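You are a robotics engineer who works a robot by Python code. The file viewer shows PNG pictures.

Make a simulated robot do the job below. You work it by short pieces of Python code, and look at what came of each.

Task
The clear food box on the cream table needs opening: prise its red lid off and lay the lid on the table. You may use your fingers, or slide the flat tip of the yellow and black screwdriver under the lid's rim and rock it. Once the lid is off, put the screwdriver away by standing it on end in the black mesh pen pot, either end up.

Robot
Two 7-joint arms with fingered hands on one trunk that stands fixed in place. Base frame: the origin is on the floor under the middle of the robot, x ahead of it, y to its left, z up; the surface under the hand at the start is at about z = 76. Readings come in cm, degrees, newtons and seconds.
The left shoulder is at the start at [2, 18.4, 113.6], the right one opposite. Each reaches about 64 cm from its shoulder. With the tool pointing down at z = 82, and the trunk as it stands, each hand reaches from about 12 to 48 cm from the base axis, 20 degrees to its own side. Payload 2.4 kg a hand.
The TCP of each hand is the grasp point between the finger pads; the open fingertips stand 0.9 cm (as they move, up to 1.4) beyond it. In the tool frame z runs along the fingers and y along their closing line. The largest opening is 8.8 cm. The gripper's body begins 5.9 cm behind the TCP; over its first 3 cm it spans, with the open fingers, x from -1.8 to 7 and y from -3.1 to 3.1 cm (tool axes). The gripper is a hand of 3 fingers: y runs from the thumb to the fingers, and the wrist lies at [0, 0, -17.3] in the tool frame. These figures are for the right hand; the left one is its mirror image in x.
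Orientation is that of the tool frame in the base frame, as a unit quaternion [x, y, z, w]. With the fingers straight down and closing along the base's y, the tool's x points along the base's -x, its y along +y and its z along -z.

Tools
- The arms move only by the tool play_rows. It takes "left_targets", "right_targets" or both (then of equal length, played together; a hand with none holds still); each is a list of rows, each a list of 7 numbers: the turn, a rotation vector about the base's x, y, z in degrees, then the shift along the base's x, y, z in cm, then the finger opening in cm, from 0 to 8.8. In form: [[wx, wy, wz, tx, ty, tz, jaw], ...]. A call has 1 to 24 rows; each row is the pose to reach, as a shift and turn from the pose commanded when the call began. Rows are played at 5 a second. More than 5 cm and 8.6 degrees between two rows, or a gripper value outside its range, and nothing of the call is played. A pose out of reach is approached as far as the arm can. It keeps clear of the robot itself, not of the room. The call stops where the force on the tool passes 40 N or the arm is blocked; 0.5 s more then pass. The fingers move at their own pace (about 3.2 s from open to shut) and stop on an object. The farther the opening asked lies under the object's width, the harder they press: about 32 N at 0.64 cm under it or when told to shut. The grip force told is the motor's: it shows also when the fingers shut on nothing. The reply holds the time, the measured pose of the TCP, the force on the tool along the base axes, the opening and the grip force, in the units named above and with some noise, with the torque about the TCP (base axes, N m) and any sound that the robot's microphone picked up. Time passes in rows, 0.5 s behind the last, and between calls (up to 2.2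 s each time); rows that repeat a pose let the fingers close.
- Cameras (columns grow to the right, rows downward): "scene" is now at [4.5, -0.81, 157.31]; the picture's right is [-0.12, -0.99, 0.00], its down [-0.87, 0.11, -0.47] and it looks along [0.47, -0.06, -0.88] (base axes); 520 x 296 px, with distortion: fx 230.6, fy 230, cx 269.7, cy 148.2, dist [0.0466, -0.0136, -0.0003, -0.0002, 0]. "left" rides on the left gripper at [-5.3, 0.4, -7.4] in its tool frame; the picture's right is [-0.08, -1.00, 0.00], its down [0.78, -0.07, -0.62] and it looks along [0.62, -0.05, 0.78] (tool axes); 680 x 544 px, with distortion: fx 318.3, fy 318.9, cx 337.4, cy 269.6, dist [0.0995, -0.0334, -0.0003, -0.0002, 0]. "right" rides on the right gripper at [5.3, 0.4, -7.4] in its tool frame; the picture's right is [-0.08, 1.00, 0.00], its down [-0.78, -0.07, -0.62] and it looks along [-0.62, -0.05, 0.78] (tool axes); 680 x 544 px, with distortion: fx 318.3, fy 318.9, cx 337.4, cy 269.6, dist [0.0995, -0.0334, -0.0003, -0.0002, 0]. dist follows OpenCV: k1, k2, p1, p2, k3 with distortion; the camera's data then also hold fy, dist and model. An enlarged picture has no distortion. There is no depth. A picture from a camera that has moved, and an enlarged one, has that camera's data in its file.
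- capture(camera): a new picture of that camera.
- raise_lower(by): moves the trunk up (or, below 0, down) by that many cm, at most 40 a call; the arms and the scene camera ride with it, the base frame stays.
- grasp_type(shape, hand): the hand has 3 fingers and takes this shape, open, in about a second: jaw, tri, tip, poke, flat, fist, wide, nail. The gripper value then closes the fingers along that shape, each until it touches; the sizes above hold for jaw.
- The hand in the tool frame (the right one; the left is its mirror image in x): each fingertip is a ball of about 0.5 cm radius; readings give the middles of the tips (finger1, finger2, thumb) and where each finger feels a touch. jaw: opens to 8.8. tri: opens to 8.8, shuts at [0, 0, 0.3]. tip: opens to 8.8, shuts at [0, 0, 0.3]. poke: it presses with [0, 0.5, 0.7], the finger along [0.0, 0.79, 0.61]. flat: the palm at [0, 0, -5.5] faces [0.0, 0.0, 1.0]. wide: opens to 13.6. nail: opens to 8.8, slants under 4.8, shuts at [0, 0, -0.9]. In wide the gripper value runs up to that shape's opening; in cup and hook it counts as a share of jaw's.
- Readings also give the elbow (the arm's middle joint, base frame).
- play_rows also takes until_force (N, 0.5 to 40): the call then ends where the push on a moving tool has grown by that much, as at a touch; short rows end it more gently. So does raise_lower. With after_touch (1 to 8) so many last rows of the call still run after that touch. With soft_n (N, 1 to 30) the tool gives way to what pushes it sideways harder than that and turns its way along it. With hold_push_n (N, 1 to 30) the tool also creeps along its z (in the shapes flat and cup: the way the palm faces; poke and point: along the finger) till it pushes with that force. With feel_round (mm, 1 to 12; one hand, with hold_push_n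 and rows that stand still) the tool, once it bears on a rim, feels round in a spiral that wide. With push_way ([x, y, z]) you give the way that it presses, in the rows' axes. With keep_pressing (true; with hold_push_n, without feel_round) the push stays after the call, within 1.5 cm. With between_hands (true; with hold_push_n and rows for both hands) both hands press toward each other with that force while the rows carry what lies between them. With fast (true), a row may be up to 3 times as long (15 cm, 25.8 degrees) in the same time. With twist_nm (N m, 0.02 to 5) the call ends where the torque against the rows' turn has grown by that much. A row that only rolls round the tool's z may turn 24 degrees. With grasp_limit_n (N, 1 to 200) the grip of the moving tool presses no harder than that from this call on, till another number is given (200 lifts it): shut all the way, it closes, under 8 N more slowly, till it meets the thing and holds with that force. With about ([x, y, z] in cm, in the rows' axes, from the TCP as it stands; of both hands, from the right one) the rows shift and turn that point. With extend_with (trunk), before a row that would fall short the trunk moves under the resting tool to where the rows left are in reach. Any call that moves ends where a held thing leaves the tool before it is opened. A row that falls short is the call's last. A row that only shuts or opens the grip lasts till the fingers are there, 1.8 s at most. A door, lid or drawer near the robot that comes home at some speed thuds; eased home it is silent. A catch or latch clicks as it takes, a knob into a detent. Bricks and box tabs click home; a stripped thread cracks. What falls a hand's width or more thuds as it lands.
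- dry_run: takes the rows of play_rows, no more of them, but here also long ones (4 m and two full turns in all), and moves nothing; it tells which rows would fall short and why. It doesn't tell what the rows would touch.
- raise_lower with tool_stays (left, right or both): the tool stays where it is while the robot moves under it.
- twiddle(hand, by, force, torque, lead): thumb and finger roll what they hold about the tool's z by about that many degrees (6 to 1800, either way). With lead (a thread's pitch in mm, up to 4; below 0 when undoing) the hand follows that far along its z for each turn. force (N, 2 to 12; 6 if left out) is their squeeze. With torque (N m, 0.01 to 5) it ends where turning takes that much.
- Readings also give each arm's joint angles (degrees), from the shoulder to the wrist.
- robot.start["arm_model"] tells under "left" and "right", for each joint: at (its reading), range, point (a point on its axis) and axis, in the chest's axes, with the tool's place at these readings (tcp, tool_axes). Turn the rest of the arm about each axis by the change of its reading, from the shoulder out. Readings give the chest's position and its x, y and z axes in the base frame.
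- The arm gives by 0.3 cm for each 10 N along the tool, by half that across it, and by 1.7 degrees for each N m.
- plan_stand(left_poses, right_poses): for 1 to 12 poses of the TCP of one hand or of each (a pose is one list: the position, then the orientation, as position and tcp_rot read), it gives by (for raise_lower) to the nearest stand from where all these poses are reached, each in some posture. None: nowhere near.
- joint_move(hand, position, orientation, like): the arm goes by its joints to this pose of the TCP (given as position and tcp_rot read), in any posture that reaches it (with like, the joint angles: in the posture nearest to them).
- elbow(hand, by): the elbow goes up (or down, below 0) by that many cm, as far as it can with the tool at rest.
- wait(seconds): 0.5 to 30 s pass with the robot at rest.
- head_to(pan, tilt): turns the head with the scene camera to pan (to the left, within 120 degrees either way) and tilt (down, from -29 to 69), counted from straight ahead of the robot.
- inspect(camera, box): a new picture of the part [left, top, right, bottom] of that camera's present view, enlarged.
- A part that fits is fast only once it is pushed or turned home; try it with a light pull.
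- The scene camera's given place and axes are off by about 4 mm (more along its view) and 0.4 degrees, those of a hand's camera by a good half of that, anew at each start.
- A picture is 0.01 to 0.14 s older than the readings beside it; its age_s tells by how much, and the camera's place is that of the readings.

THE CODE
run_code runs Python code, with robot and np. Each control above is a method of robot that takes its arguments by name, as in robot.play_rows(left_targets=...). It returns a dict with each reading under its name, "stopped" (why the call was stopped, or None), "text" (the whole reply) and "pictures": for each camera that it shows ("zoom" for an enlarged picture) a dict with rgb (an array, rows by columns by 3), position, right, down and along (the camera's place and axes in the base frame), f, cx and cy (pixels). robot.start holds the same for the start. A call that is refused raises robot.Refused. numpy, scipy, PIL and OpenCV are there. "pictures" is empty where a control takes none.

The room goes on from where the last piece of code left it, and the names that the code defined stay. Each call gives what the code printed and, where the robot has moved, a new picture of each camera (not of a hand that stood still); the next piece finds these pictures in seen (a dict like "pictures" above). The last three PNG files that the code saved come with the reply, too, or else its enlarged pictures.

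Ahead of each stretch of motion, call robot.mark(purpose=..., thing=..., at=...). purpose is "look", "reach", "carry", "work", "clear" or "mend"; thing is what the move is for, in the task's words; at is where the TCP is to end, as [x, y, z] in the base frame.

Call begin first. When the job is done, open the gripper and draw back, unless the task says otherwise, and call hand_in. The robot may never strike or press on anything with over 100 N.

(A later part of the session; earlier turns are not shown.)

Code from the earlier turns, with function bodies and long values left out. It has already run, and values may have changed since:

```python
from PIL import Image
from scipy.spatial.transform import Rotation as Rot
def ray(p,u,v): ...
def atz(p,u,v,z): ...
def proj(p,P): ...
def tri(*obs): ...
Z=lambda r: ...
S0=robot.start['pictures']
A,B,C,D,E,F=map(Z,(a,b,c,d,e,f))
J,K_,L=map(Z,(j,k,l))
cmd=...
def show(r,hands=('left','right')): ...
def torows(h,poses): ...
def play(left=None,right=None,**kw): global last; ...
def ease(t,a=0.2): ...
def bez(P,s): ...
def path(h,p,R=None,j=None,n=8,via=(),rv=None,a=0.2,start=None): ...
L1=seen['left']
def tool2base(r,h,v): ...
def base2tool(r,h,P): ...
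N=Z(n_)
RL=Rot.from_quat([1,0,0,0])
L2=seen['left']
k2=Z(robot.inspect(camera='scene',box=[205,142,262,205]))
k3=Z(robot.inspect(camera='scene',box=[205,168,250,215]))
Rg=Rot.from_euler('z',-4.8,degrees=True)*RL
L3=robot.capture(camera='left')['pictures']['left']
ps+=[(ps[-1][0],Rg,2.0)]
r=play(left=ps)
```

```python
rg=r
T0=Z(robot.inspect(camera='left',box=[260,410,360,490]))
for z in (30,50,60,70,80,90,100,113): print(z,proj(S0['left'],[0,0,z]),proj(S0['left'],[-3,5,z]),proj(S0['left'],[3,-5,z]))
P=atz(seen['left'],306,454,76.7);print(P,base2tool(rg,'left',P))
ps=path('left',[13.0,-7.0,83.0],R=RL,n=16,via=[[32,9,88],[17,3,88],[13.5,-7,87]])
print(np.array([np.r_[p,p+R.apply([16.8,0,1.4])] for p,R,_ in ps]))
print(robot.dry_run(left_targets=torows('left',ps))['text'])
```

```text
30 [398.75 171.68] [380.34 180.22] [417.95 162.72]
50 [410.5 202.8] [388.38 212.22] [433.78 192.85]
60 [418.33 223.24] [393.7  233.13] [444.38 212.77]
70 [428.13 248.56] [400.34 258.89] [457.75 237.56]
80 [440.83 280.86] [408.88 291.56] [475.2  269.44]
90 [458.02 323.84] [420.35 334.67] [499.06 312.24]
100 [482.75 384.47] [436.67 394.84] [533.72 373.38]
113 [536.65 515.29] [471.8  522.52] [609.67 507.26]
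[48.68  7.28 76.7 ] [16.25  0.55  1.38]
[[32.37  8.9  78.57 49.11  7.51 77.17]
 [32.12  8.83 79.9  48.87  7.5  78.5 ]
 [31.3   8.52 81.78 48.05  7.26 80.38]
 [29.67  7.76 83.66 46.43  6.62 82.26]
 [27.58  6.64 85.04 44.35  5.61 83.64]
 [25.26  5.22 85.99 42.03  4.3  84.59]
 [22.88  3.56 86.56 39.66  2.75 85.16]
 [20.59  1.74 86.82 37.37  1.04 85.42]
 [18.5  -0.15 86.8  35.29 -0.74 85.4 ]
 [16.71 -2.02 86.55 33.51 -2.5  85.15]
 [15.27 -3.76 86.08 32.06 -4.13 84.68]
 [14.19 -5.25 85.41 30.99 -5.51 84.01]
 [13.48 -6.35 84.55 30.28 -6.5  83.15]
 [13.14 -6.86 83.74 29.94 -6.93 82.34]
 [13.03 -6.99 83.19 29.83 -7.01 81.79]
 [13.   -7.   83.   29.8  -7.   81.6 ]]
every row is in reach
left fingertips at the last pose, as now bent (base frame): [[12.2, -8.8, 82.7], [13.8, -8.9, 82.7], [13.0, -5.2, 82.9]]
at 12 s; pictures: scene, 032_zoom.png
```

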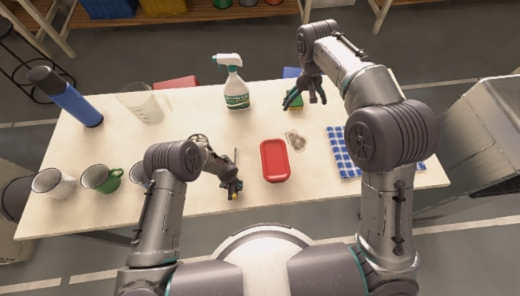

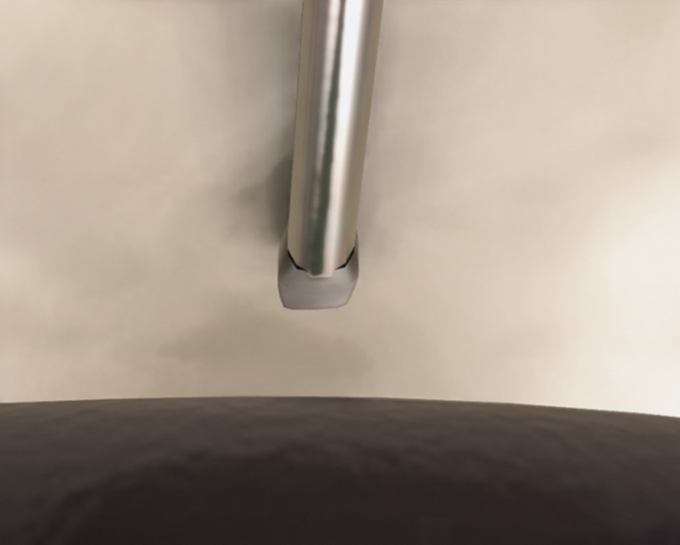

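```python
robot.mark(purpose='carry',thing='yellow and black screwdriver',at=[13.6,-6.5,82.8])
ps=path('left',[13.6,-6.5,82.8],R=RL,n=16,via=[[32,9,88],[17,5,87],[13.8,-6.0,86.5]])
r=play(left=ps)
r4=r
V1=Z(robot.inspect(camera='left',box=[220,360,400,500]))
V2=Z(robot.inspect(camera='left',box=[260,410,360,490]))
V3=Z(robot.inspect(camera='scene',box=[255,165,300,200]))
```

```text
t 15.6 stopped: None
left {'position': [13.59, -6.46, 82.83], 'tcp_rot': [1.0, 0.001, 0.001, -0.004], 'wrist_force': [0.1, 0.9, -0.5], 'moment': [-0.03, -0.01, 0.0], 'gripper_width': 2.78, 'finger_force': 32.8, 'shape': 'jaw', 'fingertips': [[-0.81, 1.96, 0.37], [0.81, 1.84, 0.3], [0.05, -1.71, 0.08]], 'touch': [[-0.82, 1.71, 0.31], [0.77, 1.68, 0.32], [0.0, -1.5, 0.04]], 'joint angles': [96.5, -22.8, 52.2, 110.1, -99.2, -50.5, 44.4], 'elbow': [23.57, 7.43, 114.66]}
{"left joints allow a turn about the tool's z of": [210.0, -170.0], 'chest position': [0.1, -0.02, 113.66]}
at 16 s; pictures: scene, left, 036_zoom.png, 037_zoom.png, 038_zoom.png
```

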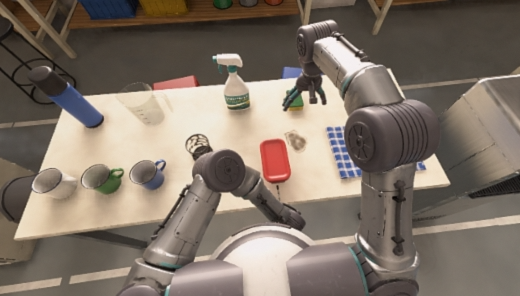

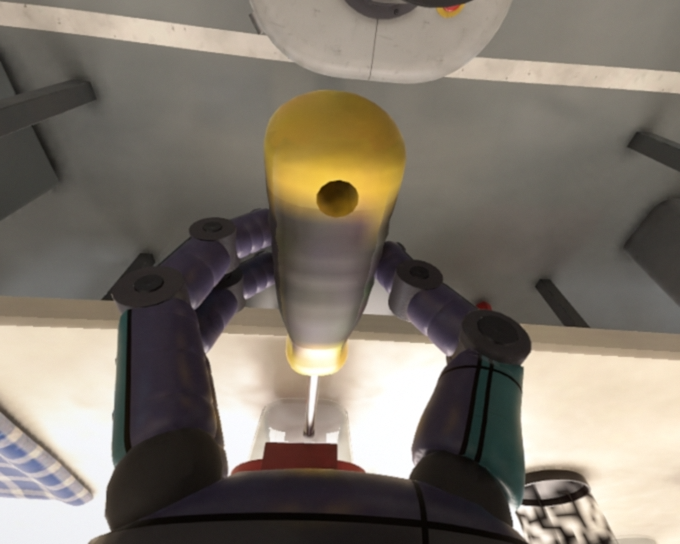

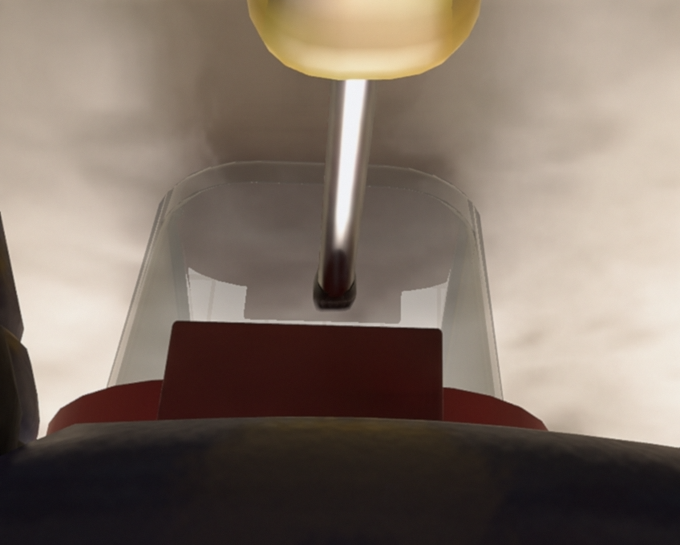

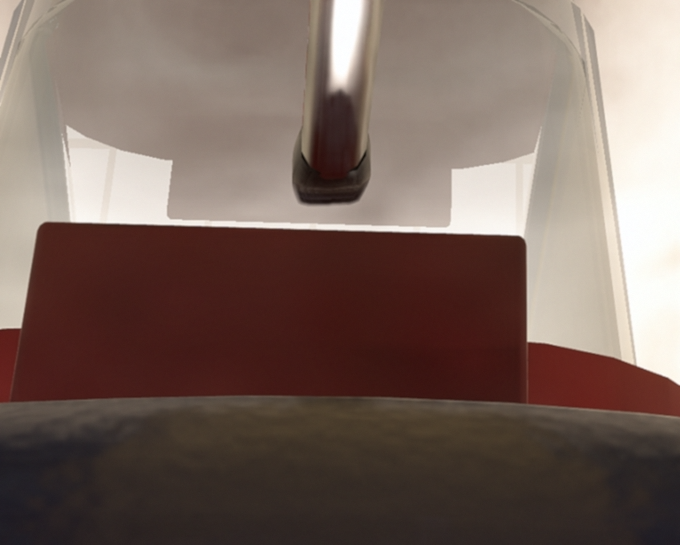

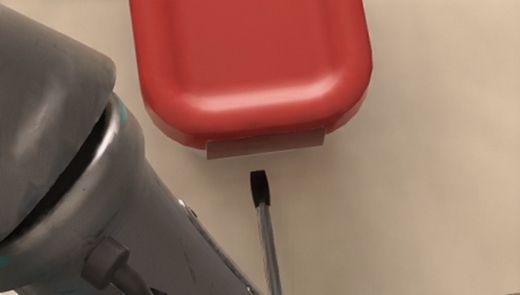

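```python
print('tab R',tri((V2,38,223),(V3,324,146)))
print('tab L',tri((V2,526,237),(V3,207,160)), tri((V2,526,237),(L,202,437)))
print('tip',tri((V2,330,203),(V3,258,170)))
for x in (31.3,31.6,32,32.5,33): 
    def atx(p,u,v,x):
        o,d=ray(p,u,v); return o+d*(x-o[0])/d[0]
    print(x,'rim lower',atx(V2,20,329,x),atx(V2,528,343,x),'tab top',atx(V3,205,141,x),atx(V3,326,128,x))
print('box bottom',[atz(V1,*uv,76.1) for uv in [(290,161),(400,166),(165,197),(475,207)]])
def aty(p,u,v,y):
    o,d=ray(p,u,v); return o+d*(y-o[1])/d[1]
print('side view: rim lower',aty(N,0,255,-2.2),aty(N,100,362,-2.2),'bottom',atz(N,55,0,76.1),atz(N,180,205,76.1))
print('L3',aty(L3,0,303,-2.2),aty(L3,80,385,-2.2))
V4=Z(robot.inspect(camera='scene',box=[266,172,290,190]))
V5=Z(robot.inspect(camera='right',box=[350,100,460,180]))
im=V2['rgb'].astype(float); Image.fromarray(np.clip(255*(im[::-1,::-1]/255)**0.5,0,255).astype('uint8')).save('a.png')
Image.fromarray(V4['rgb']).resize((1040,590),Image.LANCZOS).save('b.png');Image.fromarray(V5['rgb']).save('c.png')
```

```text
tab R (array([31.44, -9.71, 80.06]), [0.07, 0.07])
tab L (array([31.47, -4.79, 80.01]), [0.09, 0.09]) (array([31.21, -4.67, 79.97]), [0.28, 0.28])
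tip (array([30.75, -6.82, 80.07]), [0.07, 0.07])
31.3 rim lower [31.3  -9.77 81.11] [31.3  -4.88 81.09] tab top [31.3  -4.59 82.79] [31.3  -9.55 82.63]
31.6 rim lower [31.6  -9.81 80.99] [31.6  -4.86 80.97] tab top [31.6  -4.63 81.95] [31.6  -9.65 81.8 ]
32 rim lower [32.   -9.86 80.83] [32.   -4.82 80.81] tab top [32.   -4.68 80.84] [32.   -9.78 80.68]
32.5 rim lower [32.5  -9.92 80.64] [32.5  -4.78 80.62] tab top [32.5  -4.75 79.44] [32.5  -9.94 79.28]
33 rim lower [33.   -9.98 80.44] [33.   -4.73 80.42] tab top [33.   -4.83 78.05] [ 33.   -10.1   77.88]
box bottom [array([32.8 , -8.02, 76.1 ]), array([32.81, -5.67, 76.1 ]), array([ 34.51, -10.76,  76.1 ]), array([34.39, -3.88, 76.1 ])]
side view: rim lower [40.68 -2.2  80.99] [44.89 -2.2  80.96] bottom [37.97 -3.33 76.1 ] [45.35 -3.58 76.1 ]
L3 [34.82 -2.2  81.31] [39.93 -2.2  81.11]
at 16 s; pictures: a.png, b.png, c.png
```

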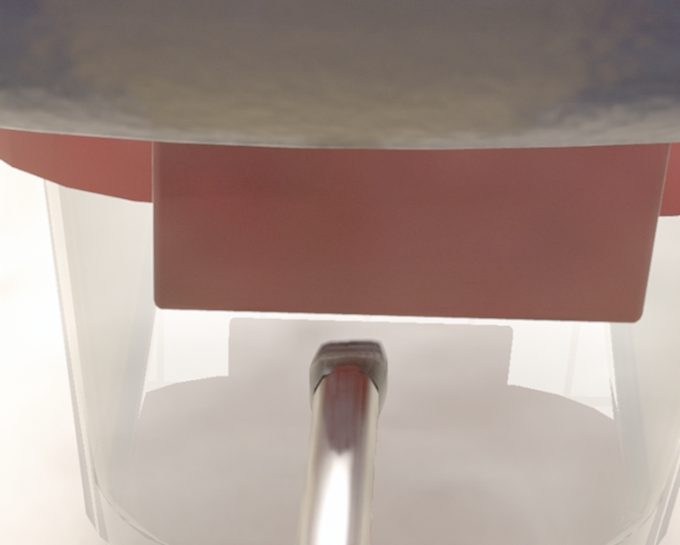

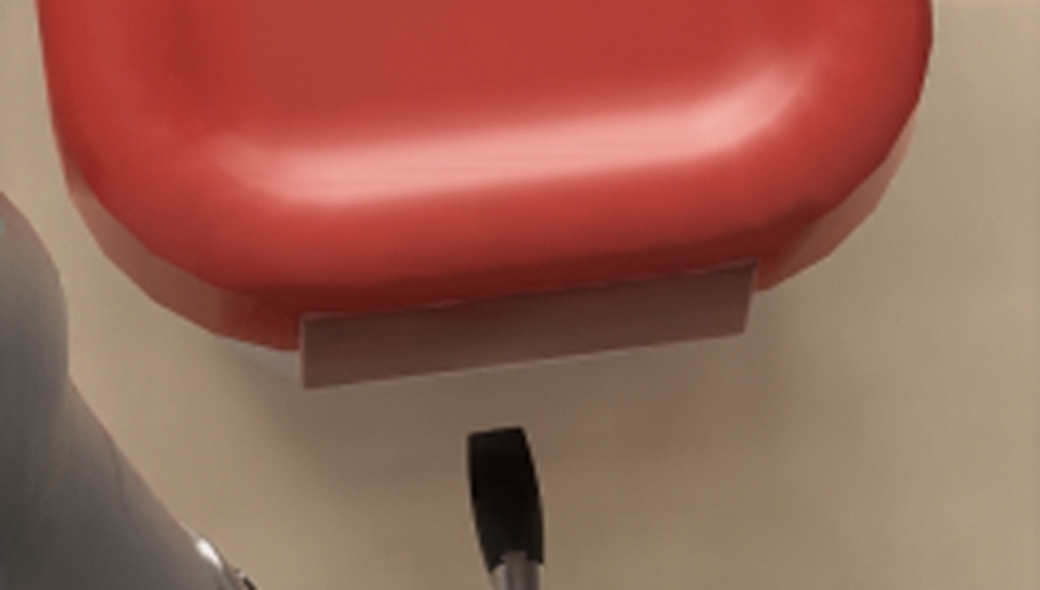

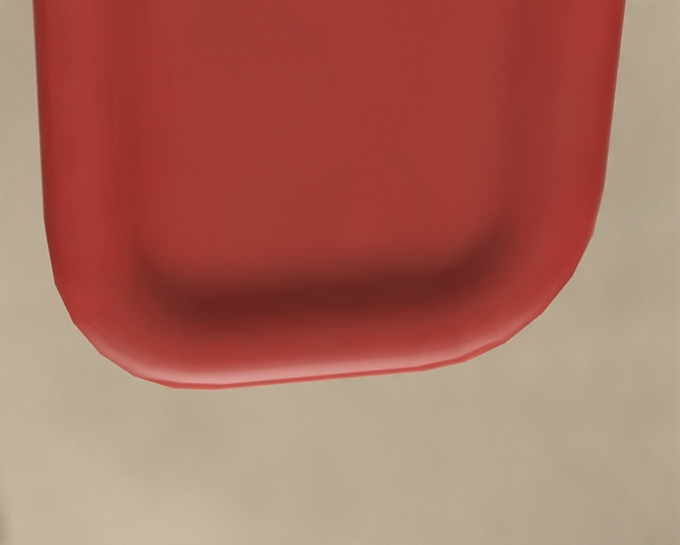

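```python
def tool_pt(p,r,h,u,v,x):
    o,d=ray(p,u,v);o2=base2tool(r,h,o);d2=base2tool(r,h,o+d)-o2
    return o2+d2*(x-o2[0])/d2[0]
print('finger joints 8.8',tool_pt(S0['left'],robot.start,'left',129,230,-1.45),tool_pt(S0['left'],robot.start,'left',115,293,-1.6),'thumb',tool_pt(S0['left'],robot.start,'left',509,278,-0.7),tool_pt(S0['left'],robot.start,'left',511,337,-0.9))
print('finger joints 5.5',tool_pt(S0['left'],robot.start,'left',165,231,-1.45),tool_pt(S0['left'],robot.start,'left',110,294,-1.6))
print('tip in tool',base2tool(r4,'left',[30.75,-6.82,80.07]))
Rz=lambda a:Rot.from_euler('z',a,degrees=True); Ry=lambda a:Rot.from_euler('y',a,degrees=True); Rx=lambda a:Rot.from_euler('x',a,degrees=True)
R0=Rot.from_quat([0,1,0,0])
Rlay=Rz(85)*Ry(-4)*RL
Rhold=Ry(-75)*R0
tipT=np.array([17.1,0.35,2.75])
ps=path('left',[33.0,8.0,78.6],R=Rlay,n=16,via=[[14,-5,87],[31,8,87]])
print(np.array([np.r_[p,p+R.apply(tipT),p+R.apply([-4.6,0,-0.4])] for p,R,_ in ps]))
mid=Rot.from_rotvec((Rhold*Rlay.inv()).as_rotvec()*0.5)*Rlay
print(robot.dry_run(left_targets=torows('left',ps+[([28,3,86],mid,8),([27,-7.2,80.5],Rhold,8),([35.3,-7.2,78.1],Rhold,8)]))['text'])
Ls=[ps[7],ps[-1],([28,3,86],mid,8),([27,-7.2,80.5],Rhold,8),([35.3,-7.2,78.1],Rhold,8),([35.3,-7.2,78.1],Rhold,8),([35.3,-7.2,78.1],Rhold,8),([35.3,-7.2,78.1],Rhold,8)]
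RR=Rz(-179.9)*R0
Rs=[(cmd['right']['p'],R0,8.8)]*2+[([38,-12,104],Rz(-90)*R0,8.8),([38,-7.1,95],RR,8.8),([37,-7.1,90],RR,8.8),([37,-7.1,81.8],RR,8.8),([38,-7.1,87],RR,8.8),([33,-21,77.5],RR,8.8)]
print(robot.dry_run(left_targets=torows('left',Ls),right_targets=torows('right',Rs))['text'])
```

```text
finger joints 8.8 [-1.45  4.34 -1.77] [-1.6   3.56 -3.7 ] thumb [-0.7  -3.88 -1.56] [-0.9  -2.98 -3.53]
finger joints 5.5 [-1.45  3.7  -1.71] [-1.6   3.62 -3.73]
tip in tool [17.15  0.42  2.79]
[[13.62 -6.44 82.95 30.73 -6.48 80.21  9.02 -6.52 83.35]
 [13.77 -6.2  83.38 30.86 -5.31 80.68  9.18 -6.53 83.77]
 [14.29 -5.62 84.03 31.24 -3.18 81.39  9.75 -6.37 84.4 ]
 [15.37 -4.6  84.69 31.93 -0.22 82.14 10.94 -5.87 85.04]
 [16.84 -3.33 85.18 32.8   2.95 82.72 12.59 -5.1  85.5 ]
 [18.61 -1.87 85.47 33.75  6.22 83.11 14.59 -4.12 85.77]
 [20.6  -0.3  85.56 34.7   9.5  83.3  16.86 -3.   85.82]
 [22.7   1.31 85.43 35.59 12.69 83.27 19.3  -1.81 85.66]
 [24.83  2.9  85.06 36.33 15.69 83.01 21.82 -0.59 85.27]
 [26.9   4.39 84.46 36.85 18.43 82.5  24.31  0.57 84.64]
 [28.82  5.71 83.59 37.09 20.82 81.74 26.69  1.62 83.75]
 [30.5   6.79 82.47 36.97 22.76 80.71 28.85  2.48 82.6 ]
 [31.84  7.56 81.07 36.44 24.18 79.4  30.7   3.09 81.18]
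 [32.6   7.91 79.77 35.69 24.88 78.17 31.87  3.35 79.86]
 [32.92  7.99 78.9  35.08 25.11 77.34 32.43  3.4  78.99]
 [33.    8.   78.6  34.85 25.15 77.05 32.6   3.4  78.68]]
left hand would fall short: row 18, 19 (row 18: the arm would meet the robot's body; short by 4.9 cm and 127.0 degrees; another posture of the arm reaches the last pose; with extend_with the robot looks for a place from which the rows are in reach)
left fingertips at the last pose, as now bent (base frame): [[35.8, -5.2, 78.8], [35.4, -5.2, 77.2], [35.4, -8.8, 78.0]]
left hand would fall short: row 4, 5, 6, 7, 8 (row 4: the arm would meet the robot's body; short by 4.9 cm and 127.0 degrees; another posture of the arm reaches the last pose; with extend_with the robot looks for a place from which the rows are in reach)
left fingertips at the last pose, as now bent (base frame): [[35.8, -5.2, 78.8], [35.4, -5.2, 77.2], [35.4, -8.8, 78.0]]
right fingertips at the last pose, as now bent (base frame): [[33.7, -25.9, 77.2], [32.1, -25.9, 77.2], [32.9, -16.0, 77.3]]
at 16 s; pictures: scene
```

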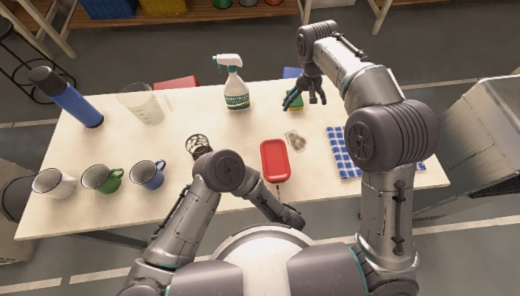

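```python
from scipy.optimize import least_squares
AM=robot.start['arm_model']
def fk(h,q,cz=113.54):
    m=AM[h];R=np.eye(3);t=np.zeros(3);pts=[]
    for i in range(7):
        p=np.array(m['point'][i]);ax=np.array(m['axis'][i]);ax=ax/np.linalg.norm(ax)
        pts.append(R@p+t+[0.07,0,cz])
        Ri=Rot.from_rotvec(ax*np.radians(q[i]-m['at'][i])).as_matrix()
        t=t+R@(p-Ri@p);R=R@Ri
    return R@np.array(m['tcp'])+t+[0.07,0,cz],Rot.from_matrix(R@np.array(m['tool_axes']).T),pts
def ik(h,p,R,q0,cz=113.54,w=0.004):
    rg_=np.array(AM[h]['range']);q0=np.clip(q0,rg_[:,0]+.01,rg_[:,1]-.01)
    def f(q):
        P,RR_,_=fk(h,q,cz);return np.r_[P-p,(RR_*R.inv()).as_rotvec(degrees=True)*0.3,w*(q-q0)]
    s=least_squares(f,q0,bounds=(rg_[:,0],rg_[:,1]));return s.x,np.linalg.norm(s.fun[:6])
q=np.array(r4['left_joint angles'])
st=dict(p=np.array([33,8,78.6]),R=Rlay,j=8)
ps2=path('left',[31,-7.2,80],R=Rhold,n=18,via=[[33,8,90],[30,-7.2,92]],start=st)
for p,R,_ in ps[1::2]+ps2+[(np.array([35.3,-7.2,78.1]),Rhold,8)]:
    q,e_=ik('left',p,R,q);print(p,q.round(0),round(e_,2),fk('left',q)[2][3].round(0),fk('left',q)[2][5].round(0))
print(robot.dry_run(left_targets=torows('left',ps[3::4]+ps2+[([35.3,-7.2,78.1],Rhold,8)]))['text'])
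```

```text
[13.77 -6.2  83.38] [ 98. -21.  54. 112. -99. -51.  48.] 0.0 [ 24.   8. 115.] [ 14.  -6. 101.]
[15.37 -4.6  84.69] [100. -16.  55. 115. -98. -52.  57.] 0.0 [ 24.  10. 116.] [ 15.  -5. 102.]
[18.61 -1.87 85.47] [103.  -8.  53. 117. -96. -51.  62.] 0.0 [ 25.  13. 117.] [ 18.  -2. 103.]
[22.7   1.31 85.43] [104.   1.  49. 115. -94. -50.  63.] 0.0 [ 26.  17. 118.] [ 22.   1. 103.]
[26.9   4.39 84.46] [102.   8.  46. 109. -92. -49.  63.] 0.0 [ 26.  20. 117.] [ 27.   4. 102.]
[30.5   6.79 82.47] [ 98.  11.  44.  99. -89. -48.  64.] 0.0 [ 26.  21. 115.] [ 30.   6. 100.]
[32.6   7.91 79.77] [ 93.  11.  43.  89. -87. -48.  67.] 0.0 [ 26.  21. 113.] [32.  7. 97.]
[33.   8.  78.6] [ 90.  10.  43.  85. -87. -47.  69.] 0.0 [ 26.  21. 112.] [33.  7. 96.]
[33.    8.   78.93] [ 91.  10.  43.  87. -87. -46.  71.] 0.0 [ 26.  21. 112.] [33.  7. 96.]
[32.99  7.93 79.88] [ 93.  12.  43.  91. -90. -45.  77.] 0.0 [ 26.  22. 113.] [32.  7. 97.]
[32.94  7.68 81.35] [ 96.  15.  43.  97. -95. -42.  86.] 0.0 [ 26.  23. 114.] [31.  8. 99.]
[32.81  7.04 83.15] [  99.   18.   45.  104. -105.  -41.  100.] 0.0 [ 25.  24. 115.] [ 30.   8. 100.]
[32.63  6.08 84.76] [  99.   21.   48.  110. -115.  -44.  114.] 0.0 [ 25.  25. 116.] [ 28.   9. 101.]
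[32.41  4.88 86.06] [  98.   24.   52.  115. -126.  -48.  128.] 0.0 [ 25.  26. 115.] [ 27.   8. 102.]
[32.16  3.49 87.06] [  95.   24.   56.  119. -136.  -54.  140.] 0.0 [ 25.  26. 114.] [ 25.   7. 102.]
[31.89  1.97 87.73] [  91.   23.   59.  122. -145.  -61.  151.] 0.0 [ 25.  26. 113.] [ 23.   6. 102.]
[31.62  0.4  88.08] [  86.   21.   62.  123. -153.  -68.  160.] 0.0 [ 25.  25. 111.] [ 22.   5. 101.]
[31.37 -1.17 88.08] [  81.   17.   63.  122. -160.  -76.  169.] 0.0 [ 25.  23. 109.] [ 20.   3. 100.]
[31.15 -2.69 87.74] [  76.   13.   66.  119. -164.  -83.  172.] 0.8 [ 25.  21. 107.] [ 19.   1. 100.]
[30.97 -4.08 87.04] [  71.    9.   71.  114. -164.  -88.  172.] 2.57 [ 24.  20. 105.] [19. -1. 99.]
[30.85 -5.28 85.98] [  67.    4.   74.  107. -164.  -90.  172.] 4.55 [ 24.  18. 104.] [19. -4. 99.]
[30.8  -6.24 84.54] [  64.    0.   76.  100. -164.  -91.  172.] 6.71 [ 23.  16. 103.] [20. -6. 98.]
[30.83 -6.88 82.81] [  61.   -3.   77.   92. -164.  -90.  172.] 8.86 [ 23.  14. 102.] [21. -7. 97.]
[30.9  -7.13 81.33] [  59.   -6.   77.   85. -164.  -89.  172.] 10.48 [ 22.  13. 101.] [21. -8. 96.]
[30.97 -7.2  80.34] [  58.   -8.   77.   81. -164.  -87.  172.] 11.46 [ 22.  13. 101.] [22. -9. 95.]
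[31.  -7.2 80. ] [  58.   -9.   77.   79. -164.  -87.  172.] 11.79 [ 21.  12. 101.] [22. -9. 95.]
[35.3 -7.2 78.1] [  56.  -16.   74.   55. -164.  -72.  172.] 10.99 [ 20.   9. 101.] [ 26. -10.  91.]
left hand would fall short: row 22, 23 (row 22: joint 2 at its end (1 is at the shoulder); short by 0.2 cm and 150.0 degrees; another posture of the arm reaches the last pose; with extend_with the robot looks for a place from which the rows are in reach)
left fingertips at the last pose, as now bent (base frame): [[35.8, -5.2, 78.8], [35.4, -5.2, 77.2], [35.4, -8.8, 78.0]]
at 16 s; pictures: scene
```

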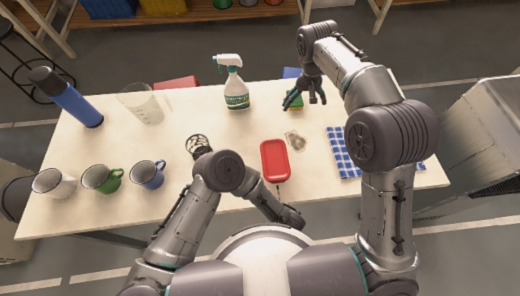

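```python
for cz in (113.6,106):
  for p in ([35.3,-7.2,78.1],[31,-7.2,80.5],[30,-7.2,84],[30,-6,87]):
    q,e_=ik('left',np.array(p),Rhold,np.array([50,10,70,70,0,70,10.]),cz);pts=fk('left',q,cz)[2]
    print(cz,p,q.round(0),round(e_,2),pts[3].round(0),pts[5].round(0))
qa,_=ik('left',np.array([33,8,84.]),Rlay,np.array([100,0,25,100,-60,-30,45.]))
qb,_=ik('left',np.array([30,-7.2,84.]),Rhold,np.array([50,10,70,70,0,70,10.]))
print(qa,qb)
for s in np.linspace(0,1,11):
    P,R,pts=fk('left',qa+(qb-qa)*s);print(round(s,1),P,R.apply([0,0,1]),P+R.apply([0,6,0]),P+R.apply([0,-6,0]),P+R.apply([-7,0,-7]))
print(robot.plan_stand(left_poses=[[35.3,-7.2,78.1,*Rhold.as_quat()],[30,-7.2,84,*Rhold.as_quat()],[31,-7.2,80.5,*Rhold.as_quat()]])['text'])
```

```text
113.6 [35.3, -7.2, 78.1] [ 42. -14.  63.  53. -23.  82.  32.] 0.01 [16. 10. 96.] [19. -7. 83.]
113.6 [31, -7.2, 80.5] [ 42.  -9.  64.  72. -25.  95.  27.] 0.0 [17. 12. 96.] [14. -7. 85.]
113.6 [30, -7.2, 84] [ 45.  -7.  66.  84. -25. 103.  21.] 0.0 [18. 13. 96.] [13. -7. 88.]
113.6 [30, -6, 87] [ 49.  -3.  68.  96. -24. 107.  16.] 0.0 [19. 15. 97.] [13. -6. 91.]
106 [35.3, -7.2, 78.1] [ 52.  -6.  70.  81. -20.  94.  19.] 0.0 [20. 13. 91.] [19. -7. 83.]
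106 [31, -7.2, 80.5] [ 51.  -6.  70.  94. -21. 106.  15.] 0.0 [20. 14. 90.] [14. -7. 85.]
106 [30, -7.2, 84] [ 54.  -6.  72. 102. -20. 113.  11.] 0.0 [21. 14. 92.] [13. -7. 88.]
106 [30, -6, 87] [ 52.  -2.  79. 110. -24. 115.   1.] 0.01 [21. 15. 91.] [13. -6. 91.]
[111.18  -3.18  24.42  94.16 -55.37 -31.54  58.4 ] [ 45.42  -7.18  65.83  84.6  -24.55 102.64  20.68]
0.0 [33.  8. 84.] [ 0.01  0.07 -1.  ] [38.98  7.48 84.  ] [27.02  8.52 84.  ] [32.35  0.56 90.49]
0.1 [31.07  1.26 81.75] [-0.01 -0.22 -0.98] [37.03  0.56 81.84] [25.11  1.96 81.67] [30.33 -4.01 90.1 ]
0.2 [29.34 -4.96 81.14] [-0.   -0.48 -0.88] [35.31 -5.52 81.42] [23.38 -4.41 80.86] [28.64 -7.75 90.61]
0.3 [ 28.22 -10.23  81.81] [ 0.05 -0.69 -0.73] [ 34.2  -10.29  82.27] [ 22.24 -10.17  81.35] [ 27.46 -10.52  91.68]
0.4 [ 27.91 -14.16  83.26] [ 0.15 -0.82 -0.55] [ 33.84 -13.4   83.79] [ 21.98 -14.92  82.73] [ 26.81 -12.29  92.92]
0.5 [ 28.4  -16.54  84.91] [ 0.31 -0.87 -0.38] [ 34.1  -14.72  85.34] [ 22.7  -18.35  84.48] [ 26.61 -13.07  94.01]
0.6 [ 29.45 -17.27  86.23] [ 0.49 -0.84 -0.24] [ 34.64 -14.27  86.42] [ 24.25 -20.27  86.04] [ 26.66 -12.98  94.71]
0.7 [ 30.63 -16.43  86.83] [ 0.68 -0.71 -0.16] [ 34.96 -12.28  86.72] [ 26.3  -20.58  86.95] [ 26.75 -12.15  94.87]
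0.8 [ 31.43 -14.24  86.56] [ 0.84 -0.52 -0.15] [34.54 -9.12 86.22] [ 28.31 -19.36  86.9 ] [ 26.62 -10.79  94.5 ]
0.9 [ 31.34 -11.03  85.51] [ 0.94 -0.27 -0.19] [32.95 -5.26 85.16] [ 29.73 -16.8   85.85] [26.09 -9.07 93.67]
1.0 [30.  -7.2 84. ] [ 0.97 -0.   -0.26] [30.  -1.2 84. ] [ 30.  -13.2  84. ] [25.05 -7.2  92.57]
by: -10.0
at 16 s; pictures: scene
```

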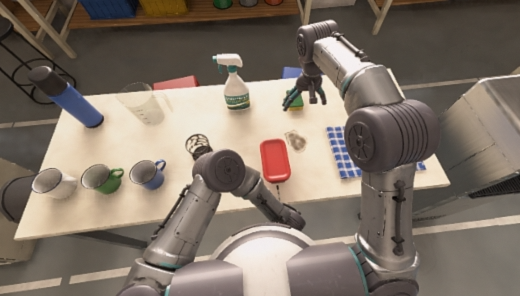

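```python
def PS(**kw):
    return robot.plan_stand(**{k+'_poses':[[*map(float,p),*map(float,R.as_quat())] for p,R in v] for k,v in kw.items()})['text']
RholdR=Ry(-75)*RL
for p in ([35.3,-7.2,78.1],[33.5,-7.2,80],[33.5,-7.2,86],[33,-2,88]):
    print(p,'left',PS(left=[(p,Rhold)]),'left20',PS(left=[(p,Ry(-70)*R0)]),'right',PS(right=[(p,RholdR)]))
for p in ([37,-7.1,81.8],[37,-7.1,87],[38,4.5,77.5]):
    print(p,'left lid',PS(left=[(p,R0)]))
# right hand to the holding pose by rows
q=np.array(r4['right_joint angles']);rows=[]
for s in np.linspace(0,1,23)[1:]:
    p=bez([cmd['right']['p'],[36,-9,95],[33,-7.2,84]],s);R=Ry(-75*s)*Rz(-180*s)*R0
    rows.append((p,R,8))
rows.append((np.array([35.3,-7.2,78.1]),RholdR,8))
for p,R,_ in rows:
    q,e_=ik('right',p,R,q);print(p,q.round(0),round(e_,2),fk('right',q)[2][3].round(0))
print(robot.dry_run(right_targets=torows('right',rows))['text'])
```

```text
[35.3, -7.2, 78.1] left by: -10.0 left20 by: -10.0 right by: 0.0
[33.5, -7.2, 80] left by: -10.0 left20 by: -10.0 right by: 10.0
[33.5, -7.2, 86] left by: -10.0 left20 by: 0.0 right by: -30.0
[33, -2, 88] left by: 0.0 left20 by: 0.0 right by: -30.0
[37, -7.1, 81.8] left lid by: None
[37, -7.1, 87] left lid by: None
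[38, 4.5, 77.5] left lid by: -20.0
[ 39.4  -13.39 110.89] [148.  -2.  10.  76.  -4. -69. -71.] 0.0 [ 17. -17. 132.]
[ 39.07 -12.97 109.34] [150.  -4.   8.  84.  -2. -59. -64.] 0.0 [ 16. -16. 133.]
[ 38.73 -12.56 107.82] [152.  -6.   7.  91.   1. -51. -57.] 0.0 [ 15. -15. 133.]
[ 38.4  -12.17 106.32] [154.  -9.   6.  98.   5. -42. -50.] 0.0 [ 15. -14. 134.]
[ 38.08 -11.79 104.86] [155. -12.   5. 103.   9. -33. -45.] 0.0 [ 14. -13. 134.]
[ 37.76 -11.42 103.42] [155. -14.   6. 109.  13. -25. -39.] 0.0 [ 14. -12. 133.]
[ 37.43 -11.06 102.  ] [154. -16.   7. 113.  18. -16. -34.] 0.0 [ 14. -12. 133.]
[ 37.12 -10.71 100.62] [153. -16.   8. 118.  23.  -7. -29.] 0.0 [ 15. -11. 133.]
[ 36.8  -10.38  99.26] [151. -16.  10. 121.  28.   2. -25.] 0.0 [ 15. -11. 132.]
[ 36.49 -10.06  97.92] [148. -14.  13. 124.  31.  13. -20.] 0.0 [ 16. -12. 132.]
[36.19 -9.75 96.61] [144. -12.  16. 127.  32.  23. -14.] 0.0 [ 18. -13. 131.]
[35.88 -9.46 95.33] [139. -10.  19. 128.  32.  34.  -7.] 0.0 [ 19. -14. 130.]
[35.58 -9.18 94.08] [133.  -8.  21. 130.  31.  45.   1.] 0.0 [ 21. -14. 128.]
[35.28 -8.91 92.85] [127.  -7.  23. 130.  29.  55.   9.] 0.0 [ 22. -15. 126.]
[34.98 -8.65 91.65] [121.  -6.  24. 129.  27.  64.  17.] 0.0 [ 24. -15. 124.]
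[34.69 -8.41 90.48] [115.  -5.  25. 128.  25.  73.  25.] 0.0 [ 25. -15. 121.]
[34.4  -8.17 89.33] [108.  -5.  25. 127.  22.  81.  32.] 0.0 [ 25. -15. 119.]
[34.12 -7.95 88.21] [102.  -4.  25. 124.  19.  88.  39.] 0.0 [ 26. -16. 116.]
[33.83 -7.75 87.12] [ 96.  -3.  25. 121.  16.  94.  46.] 0.0 [ 26. -16. 114.]
[33.55 -7.55 86.05] [ 90.  -3.  26. 118.  12.  99.  52.] 0.0 [ 26. -16. 111.]
[33.27 -7.37 85.01] [ 84.  -2.  26. 114.   8. 103.  59.] 0.0 [ 26. -16. 109.]
[33.  -7.2 84. ] [ 79.  -2.  26. 109.   4. 106.  65.] 0.0 [ 25. -16. 107.]
[35.3 -7.2 78.1] [68. -4. 23. 88.  1. 95. 67.] 0.0 [ 23. -16. 103.]
right hand would fall short: row 16, 17, 18, 19, 20, 21, 22, 23 (row 16: the arm would meet the other arm; short by 0.5 cm and 4.0 degrees; another posture of the arm reaches the last pose; with extend_with the robot looks for a place from which the rows are in reach)
right fingertips at the last pose, as now bent (base frame): [[35.8, -12.1, 78.8], [35.4, -12.1, 77.3], [35.5, -2.2, 78.1]]
at 16 s; pictures: scene
```

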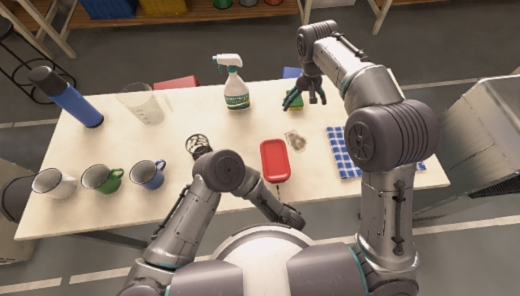

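```python
for cz in (113.6,106):
    q=np.array([101,-5,17,88,-51,-20,50.])
    for p,R in [([33,8,78.3],Rlay),([37,-7.1,87],R0),([37,-7.1,81.8],R0),([38,4.5,77.5],R0)]:
        q,e_=ik('left',np.array(p),R,q,cz);print(cz,p,q.round(0),round(e_,2),fk('left',q,cz)[2][3].round(0))
Ls=ps[3::4]+[([34,3,86],Rz(130)*RL,8),([37,-7.1,87],Rz(179)*RL,8),([37,-7.1,81.8],Rz(179)*RL,8),([37,-7.1,81.8],Rz(179)*RL,8)]
Rs=[(cmd['right']['p'],R0,8)]*2+[rows[4],rows[9],rows[14],rows[18],rows[21],rows[22]]
print(robot.dry_run(left_targets=torows('left',Ls),right_targets=torows('right',Rs))['text'])
```

```text
113.6 [33, 8, 78.3] [100. -10.  16.  85. -49. -25.  54.] 0.0 [ 26.  14. 115.]
113.6 [37, -7.1, 87] [ 97. -23.  37.  47. -42. -58. 142.] 0.02 [ 24.   8. 114.]
113.6 [37, -7.1, 81.8] [ 80. -23.  47.  33. -60. -62. 142.] 0.03 [ 23.   7. 108.]
113.6 [38, 4.5, 77.5] [ 84.  -1.  42.  57. -65. -47. 141.] 0.01 [ 26.  16. 109.]
106 [33, 8, 78.3] [116.  -6.  22.  96. -46. -30.  52.] 0.0 [ 24.  15. 114.]
106 [37, -7.1, 87] [113. -23.  36.  54. -28. -62. 139.] 0.01 [ 23.   8. 113.]
106 [37, -7.1, 81.8] [103. -23.  37.  51. -37. -59. 142.] 0.0 [ 23.   8. 109.]
106 [38, 4.5, 77.5] [105.  -5.  29.  73. -43. -42. 137.] 0.0 [ 26.  15. 110.]
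every row is in reach
left fingertips at the last pose, as now bent (base frame): [[37.8, -5.2, 81.5], [36.2, -5.1, 81.5], [36.9, -8.7, 81.7]]
right fingertips at the last pose, as now bent (base frame): [[35.8, -12.1, 78.8], [35.4, -12.1, 77.3], [35.5, -2.2, 78.1]]
at 16 s; pictures: scene
```

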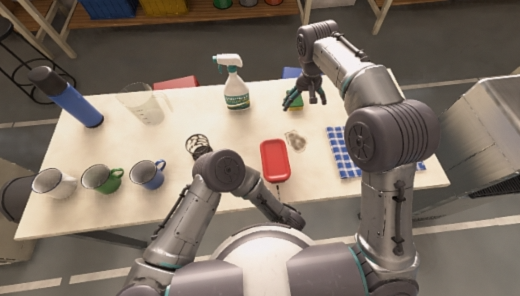

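```python
print('mug',atz(C,97,180,76.3),atz(C,55,213,76.3),atz(C,101,125,82))
Rlay=Rz(72)*Ry(-4.5)*RL
play_p=np.array([31.8,11.0,78.15])
ps=path('left',play_p,R=Rlay,n=17,via=[[14,-5,87],[30.5,10.5,88],[31.8,11,82]],a=0.25)
print(np.array([np.r_[p,p+R.apply(tipT),p+R.apply([-4.6,0,-0.4])] for p,R,_ in ps]))
assert atz(C,97,180,76.3)[1]>29.5
robot.mark(purpose='mend',thing='yellow and black screwdriver',at=list(play_p))
r=play(left=ps)
```

```text
mug [39.1  33.75 76.3 ] [35.74 38.02 76.3 ] [43.07 31.44 82.  ]
[[13.62 -6.44 82.95 30.73 -6.59 80.21  9.02 -6.49 83.35]
 [13.78 -6.17 83.39 30.89 -5.72 80.69  9.19 -6.38 83.78]
 [14.33 -5.49 84.05 31.39 -4.04 81.4   9.75 -5.97 84.43]
 [15.56 -4.14 84.82 32.46 -1.31 82.25 11.04 -4.99 85.17]
 [17.55 -2.09 85.47 34.11  2.38 83.   13.13 -3.38 85.79]
 [19.88  0.2  85.82 35.92  6.29 83.46 15.61 -1.52 86.11]
 [22.3   2.52 85.84 37.68 10.17 83.59 18.22  0.39 86.11]
 [24.64  4.71 85.56 39.2  13.85 83.42 20.78  2.19 85.8 ]
 [26.74  6.65 84.99 40.35 17.18 82.96 23.15  3.76 85.19]
 [28.52  8.25 84.16 41.03 20.08 82.24 25.23  5.02 84.33]
 [29.9   9.47 83.1  41.2  22.47 81.31 26.95  5.92 83.25]
 [30.88 10.29 81.89 40.86 24.36 80.2  28.29  6.48 82.01]
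 [31.47 10.77 80.59 40.03 25.74 79.01 29.26  6.72 80.68]
 [31.72 10.95 79.5  39.04 26.57 78.   29.84  6.73 79.56]
 [31.79 10.99 78.73 38.2  27.02 77.29 30.16  6.67 78.78]
 [31.8  11.   78.29 37.65 27.24 76.88 30.32  6.63 78.33]
 [31.8  11.   78.15 37.47 27.31 76.75 30.37  6.61 78.19]]
t 19.4 stopped: None
left {'position': [31.78, 11.12, 78.07], 'tcp_rot': [0.808, 0.588, 0.03, -0.024], 'wrist_force': [0.1, -0.4, -1.4], 'moment': [-0.04, 0.03, -0.01], 'gripper_width': 2.78, 'finger_force': 31.6, 'shape': 'jaw', 'fingertips': [[-0.81, 1.96, 0.37], [0.81, 1.84, 0.3], [-0.04, -1.78, 0.19]], 'touch': [[-0.76, 1.68, 0.2], [0.83, 1.63, 0.34], [0.0, -1.54, 0.17]], 'joint angles': [91.7, 15.2, 39.8, 92.4, -93.6, -44.0, 61.0], 'elbow': [25.7, 23.09, 112.1]}
{"left joints allow a turn about the tool's z of": [230.0, -110.0], 'chest position': [0.03, -0.02, 113.64]}
at 19 s; pictures: scene, left
```

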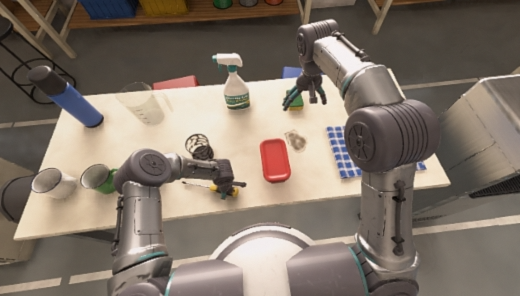

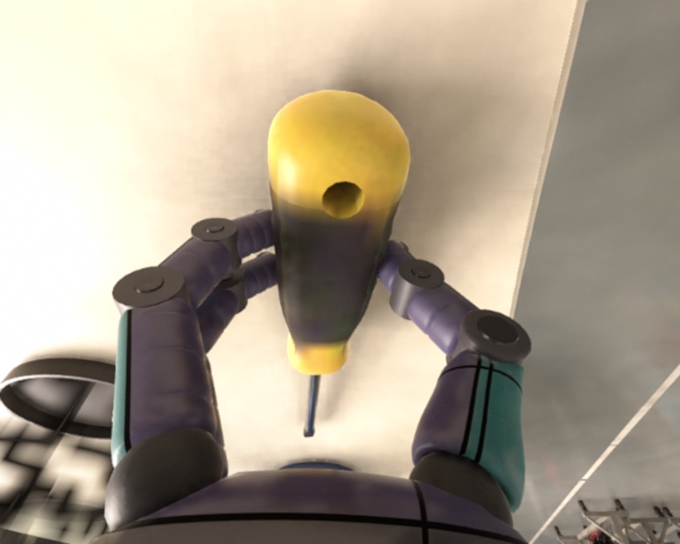

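```python
robot.mark(purpose='clear',thing='yellow and black screwdriver',at=[31.8,11.0,78.15])
r=robot.grasp_type(shape='wide',hand='left');show(r,['left']);cmd['left']['j']=13.6
robot.mark(purpose='reach',thing='clear food box',at=[35.3,-7.2,78.1])
r=robot.grasp_type(shape='wide',hand='right');show(r,['right']);cmd['right']['j']=13.6
```

```text
t 20.3 stopped: None
left {'position': [31.79, 11.13, 78.12], 'tcp_rot': [0.808, 0.588, 0.032, -0.024], 'wrist_force': [-0.1, -0.6, -1.0], 'moment': [0.0, 0.01, 0.0], 'gripper_width': 13.44, 'finger_force': 0.2, 'shape': 'wide', 'fingertips': [[-0.77, 6.88, -0.87], [0.79, 6.98, -0.86], [0.03, -6.88, -0.96]], 'joint angles': [91.8, 15.2, 39.8, 92.5, -93.6, -44.1, 61.1], 'elbow': [25.7, 23.09, 112.1]}
{'chest position': [0.02, -0.02, 113.65]}
t 21.2 stopped: None
right {'position': [39.78, -13.82, 112.43], 'tcp_rot': [0.0, 1.0, 0.001, 0.001], 'wrist_force': [0.5, 0.6, -0.9], 'moment': [0.01, 0.02, 0.02], 'gripper_width': 13.59, 'finger_force': 0.2, 'shape': 'wide', 'fingertips': [[0.8, 7.21, -1.36], [-0.81, 7.3, -1.25], [0.03, -7.19, -1.35]], 'joint angles': [144.8, -0.3, 11.7, 66.9, -6.5, -78.5, -78.9], 'elbow': [18.11, -17.7, 131.79]}
{'chest position': [0.02, -0.02, 113.65]}
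at 21 s; pictures: scene, right, left
```

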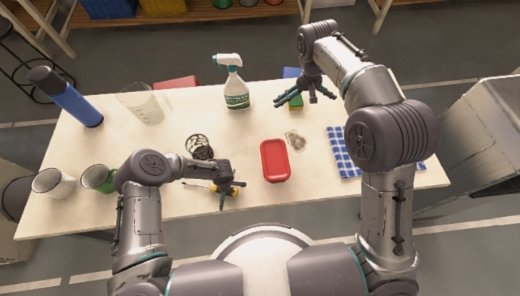

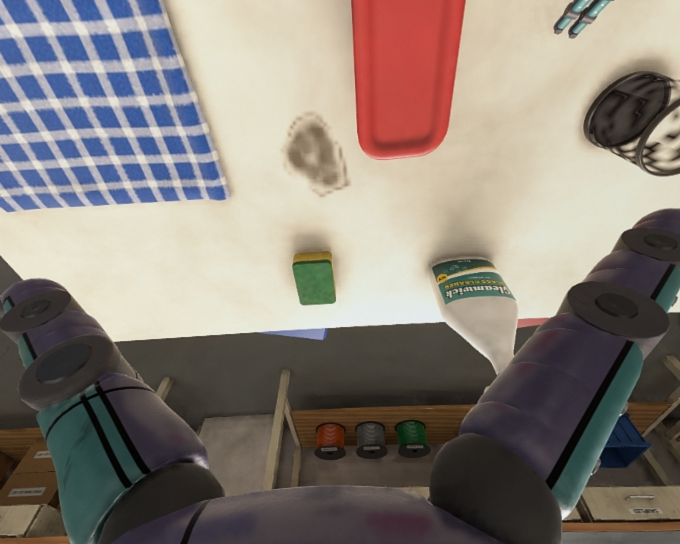

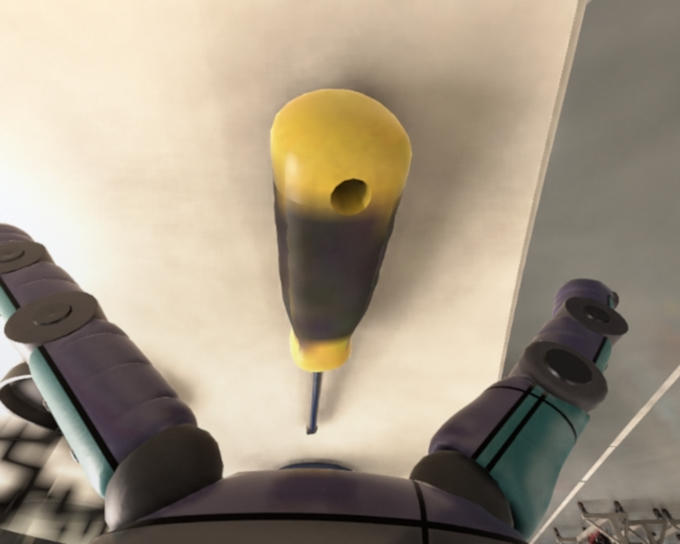

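```python
def boxdist(P,lo,hi): return np.linalg.norm(np.maximum(0,np.maximum(np.array(lo)-P,P-np.array(hi))))
rows=[];N_=24
for i in range(1,N_+1):
    s=ease(i/N_,0.05); sp=ease(i/N_,0.15)
    rows.append((bez([cmd['right']['p'],[37,-10,100],[33.5,-7.2,90],[32.8,-7.2,81.5]],sp),Ry(-75*s)*Rz(-180*s)*R0,13.6+(11.5-13.6)*s))
for p,R,_ in rows[-9:]:
    pts=[p+R.apply(v) for v in [(0.8,6.3,-.4),(-.8,6.3,-.4),(0,-6.3,-.4),(.8,4,-3.8),(-.8,4,-3.8),(0,-3.5,-3.8),(-1.8,0,-5.5)]]
    print(p,[round(boxdist(P,[31.4,-12.1,76],[48.2,-2.2,83.3]),1) for P in pts])
print(robot.dry_run(right_targets=torows('right',rows))['text'])
```

```text
[34.11 -7.93 89.69] [np.float64(11.1), np.float64(10.5), np.float64(2.7), np.float64(11.8), np.float64(11.1), np.float64(6.8), np.float64(9.4)]
[33.82 -7.72 88.31] [np.float64(9.6), np.float64(8.8), np.float64(1.5), np.float64(10.2), np.float64(9.3), np.float64(5.5), np.float64(7.8)]
[33.56 -7.54 86.95] [np.float64(7.9), np.float64(7.0), np.float64(0.6), np.float64(8.5), np.float64(7.5), np.float64(4.4), np.float64(6.4)]
[33.32 -7.4  85.61] [np.float64(6.2), np.float64(5.1), np.float64(0.2), np.float64(6.7), np.float64(5.6), np.float64(3.4), np.float64(5.2)]
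[33.12 -7.3  84.3 ] [np.float64(4.4), np.float64(3.3), np.float64(0.5), np.float64(5.0), np.float64(3.9), np.float64(2.7), np.float64(4.4)]
[32.96 -7.23 83.08] [np.float64(2.7), np.float64(1.8), np.float64(0.9), np.float64(3.4), np.float64(2.5), np.float64(2.4), np.float64(4.2)]
[32.86 -7.21 82.2 ] [np.float64(1.5), np.float64(1.4), np.float64(1.2), np.float64(2.3), np.float64(2.1), np.float64(2.3), np.float64(4.3)]
[32.81 -7.2  81.67] [np.float64(1.3), np.float64(1.4), np.float64(1.3), np.float64(2.0), np.float64(2.4), np.float64(2.3), np.float64(4.4)]
[32.8 -7.2 81.5] [np.float64(1.4), np.float64(1.4), np.float64(1.3), np.float64(2.1), np.float64(2.5), np.float64(2.3), np.float64(4.4)]
every row is in reach
right fingertips at the last pose, as now bent (base frame): [[31.7, -14.4, 82.7], [31.3, -14.4, 81.1], [31.3, 0.0, 81.9]]
at 21 s; pictures: scene
```

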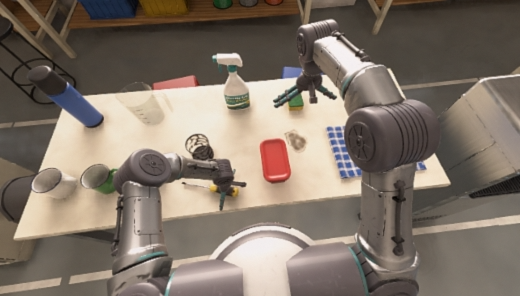

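```python
rows=[]
for i in range(1,N_+1):
    s=ease(i/N_,0.05); sp=ease(i/N_,0.2)
    rows.append((bez([cmd['right']['p'],[37,-10,100],[32.5,-7.2,91],[32.5,-7.2,84.0]],sp),Ry(-75*s)*Rz(-180*s)*R0,13.6+(12.2-13.6)*s))
dm=min(boxdist(p+R.apply(v),[31.4,-12.1,76],[48.2,-2.2,83.3]) for p,R,_ in rows for v in [(0.8,6.6,-.6),(-.8,6.6,-.6),(0,-6.6,-.6),(.8,4,-3.8),(-.8,4,-3.8),(0,-3.5,-3.8)])
t=robot.dry_run(right_targets=torows('right',rows))['text'];print(dm,t)
assert dm>1.4 and 'every row' in t
robot.mark(purpose='reach',thing='clear food box',at=[35.3,-7.2,78.1])
r=play(right=rows)
```

```text
1.0672567909984616 every row is in reach
right fingertips at the last pose, as now bent (base frame): [[31.4, -14.4, 85.2], [31.0, -14.4, 83.6], [31.0, 0.0, 84.4]]
Traceback (most recent call last):
  File "code24", line 8, in <module>
    assert dm>1.4 and 'every row' in t
           ^^^^^^^^^^^^^^^^^^^^^^^^^^^
AssertionError
at 21 s; pictures: scene
```

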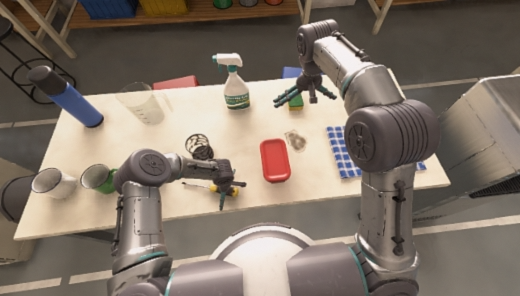

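```python
rows=[]
for i in range(1,N_+1):
    s=ease(i/N_,0.05); sp=ease(i/N_,0.12)
    rows.append((bez([cmd['right']['p'],[37,-10,101],[32.7,-7.2,93],[32.7,-7.2,85.2]],sp),Ry(-75*s)*Rz(-180*s)*R0,13.6+(12.2-13.6)*s))
dm=min(boxdist(p+R.apply(v),[31.4,-12.1,76],[48.2,-2.2,83.3]) for p,R,_ in rows for v in [(0.8,6.6,-.6),(-.8,6.6,-.6),(0,-6.6,-.6),(.8,4,-3.8),(-.8,4,-3.8),(0,-3.5,-3.8)])
t=robot.dry_run(right_targets=torows('right',rows))['text'];print(dm,t)
assert dm>1.4 and 'every row' in t
robot.mark(purpose='reach',thing='clear food box',at=[35.3,-7.2,78.1])
r=play(right=rows)
```

```text
2.1295390269832657 every row is in reach
right fingertips at the last pose, as now bent (base frame): [[31.6, -14.4, 86.4], [31.2, -14.4, 84.8], [31.2, 0.0, 85.6]]
t 26.5 stopped: None
right {'position': [32.52, -7.1, 85.47], 'tcp_rot': [0.792, 0.0, 0.61, -0.001], 'wrist_force': [0.2, 0.2, 0.2], 'moment': [-0.02, 0.02, 0.02], 'gripper_width': 12.22, 'finger_force': 0.1, 'shape': 'wide', 'fingertips': [[0.79, 6.32, -0.51], [-0.83, 6.4, -0.49], [-0.04, -6.32, -0.68]], 'joint angles': [82.8, -4.8, 24.5, 113.5, 7.8, 108.3, 68.6], 'elbow': [25.17, -15.49, 108.51]}
{"right joints allow a turn about the tool's z of": [200.0, -260.0], 'chest position': [0.02, -0.02, 113.65]}
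at 27 s; pictures: scene, right
```

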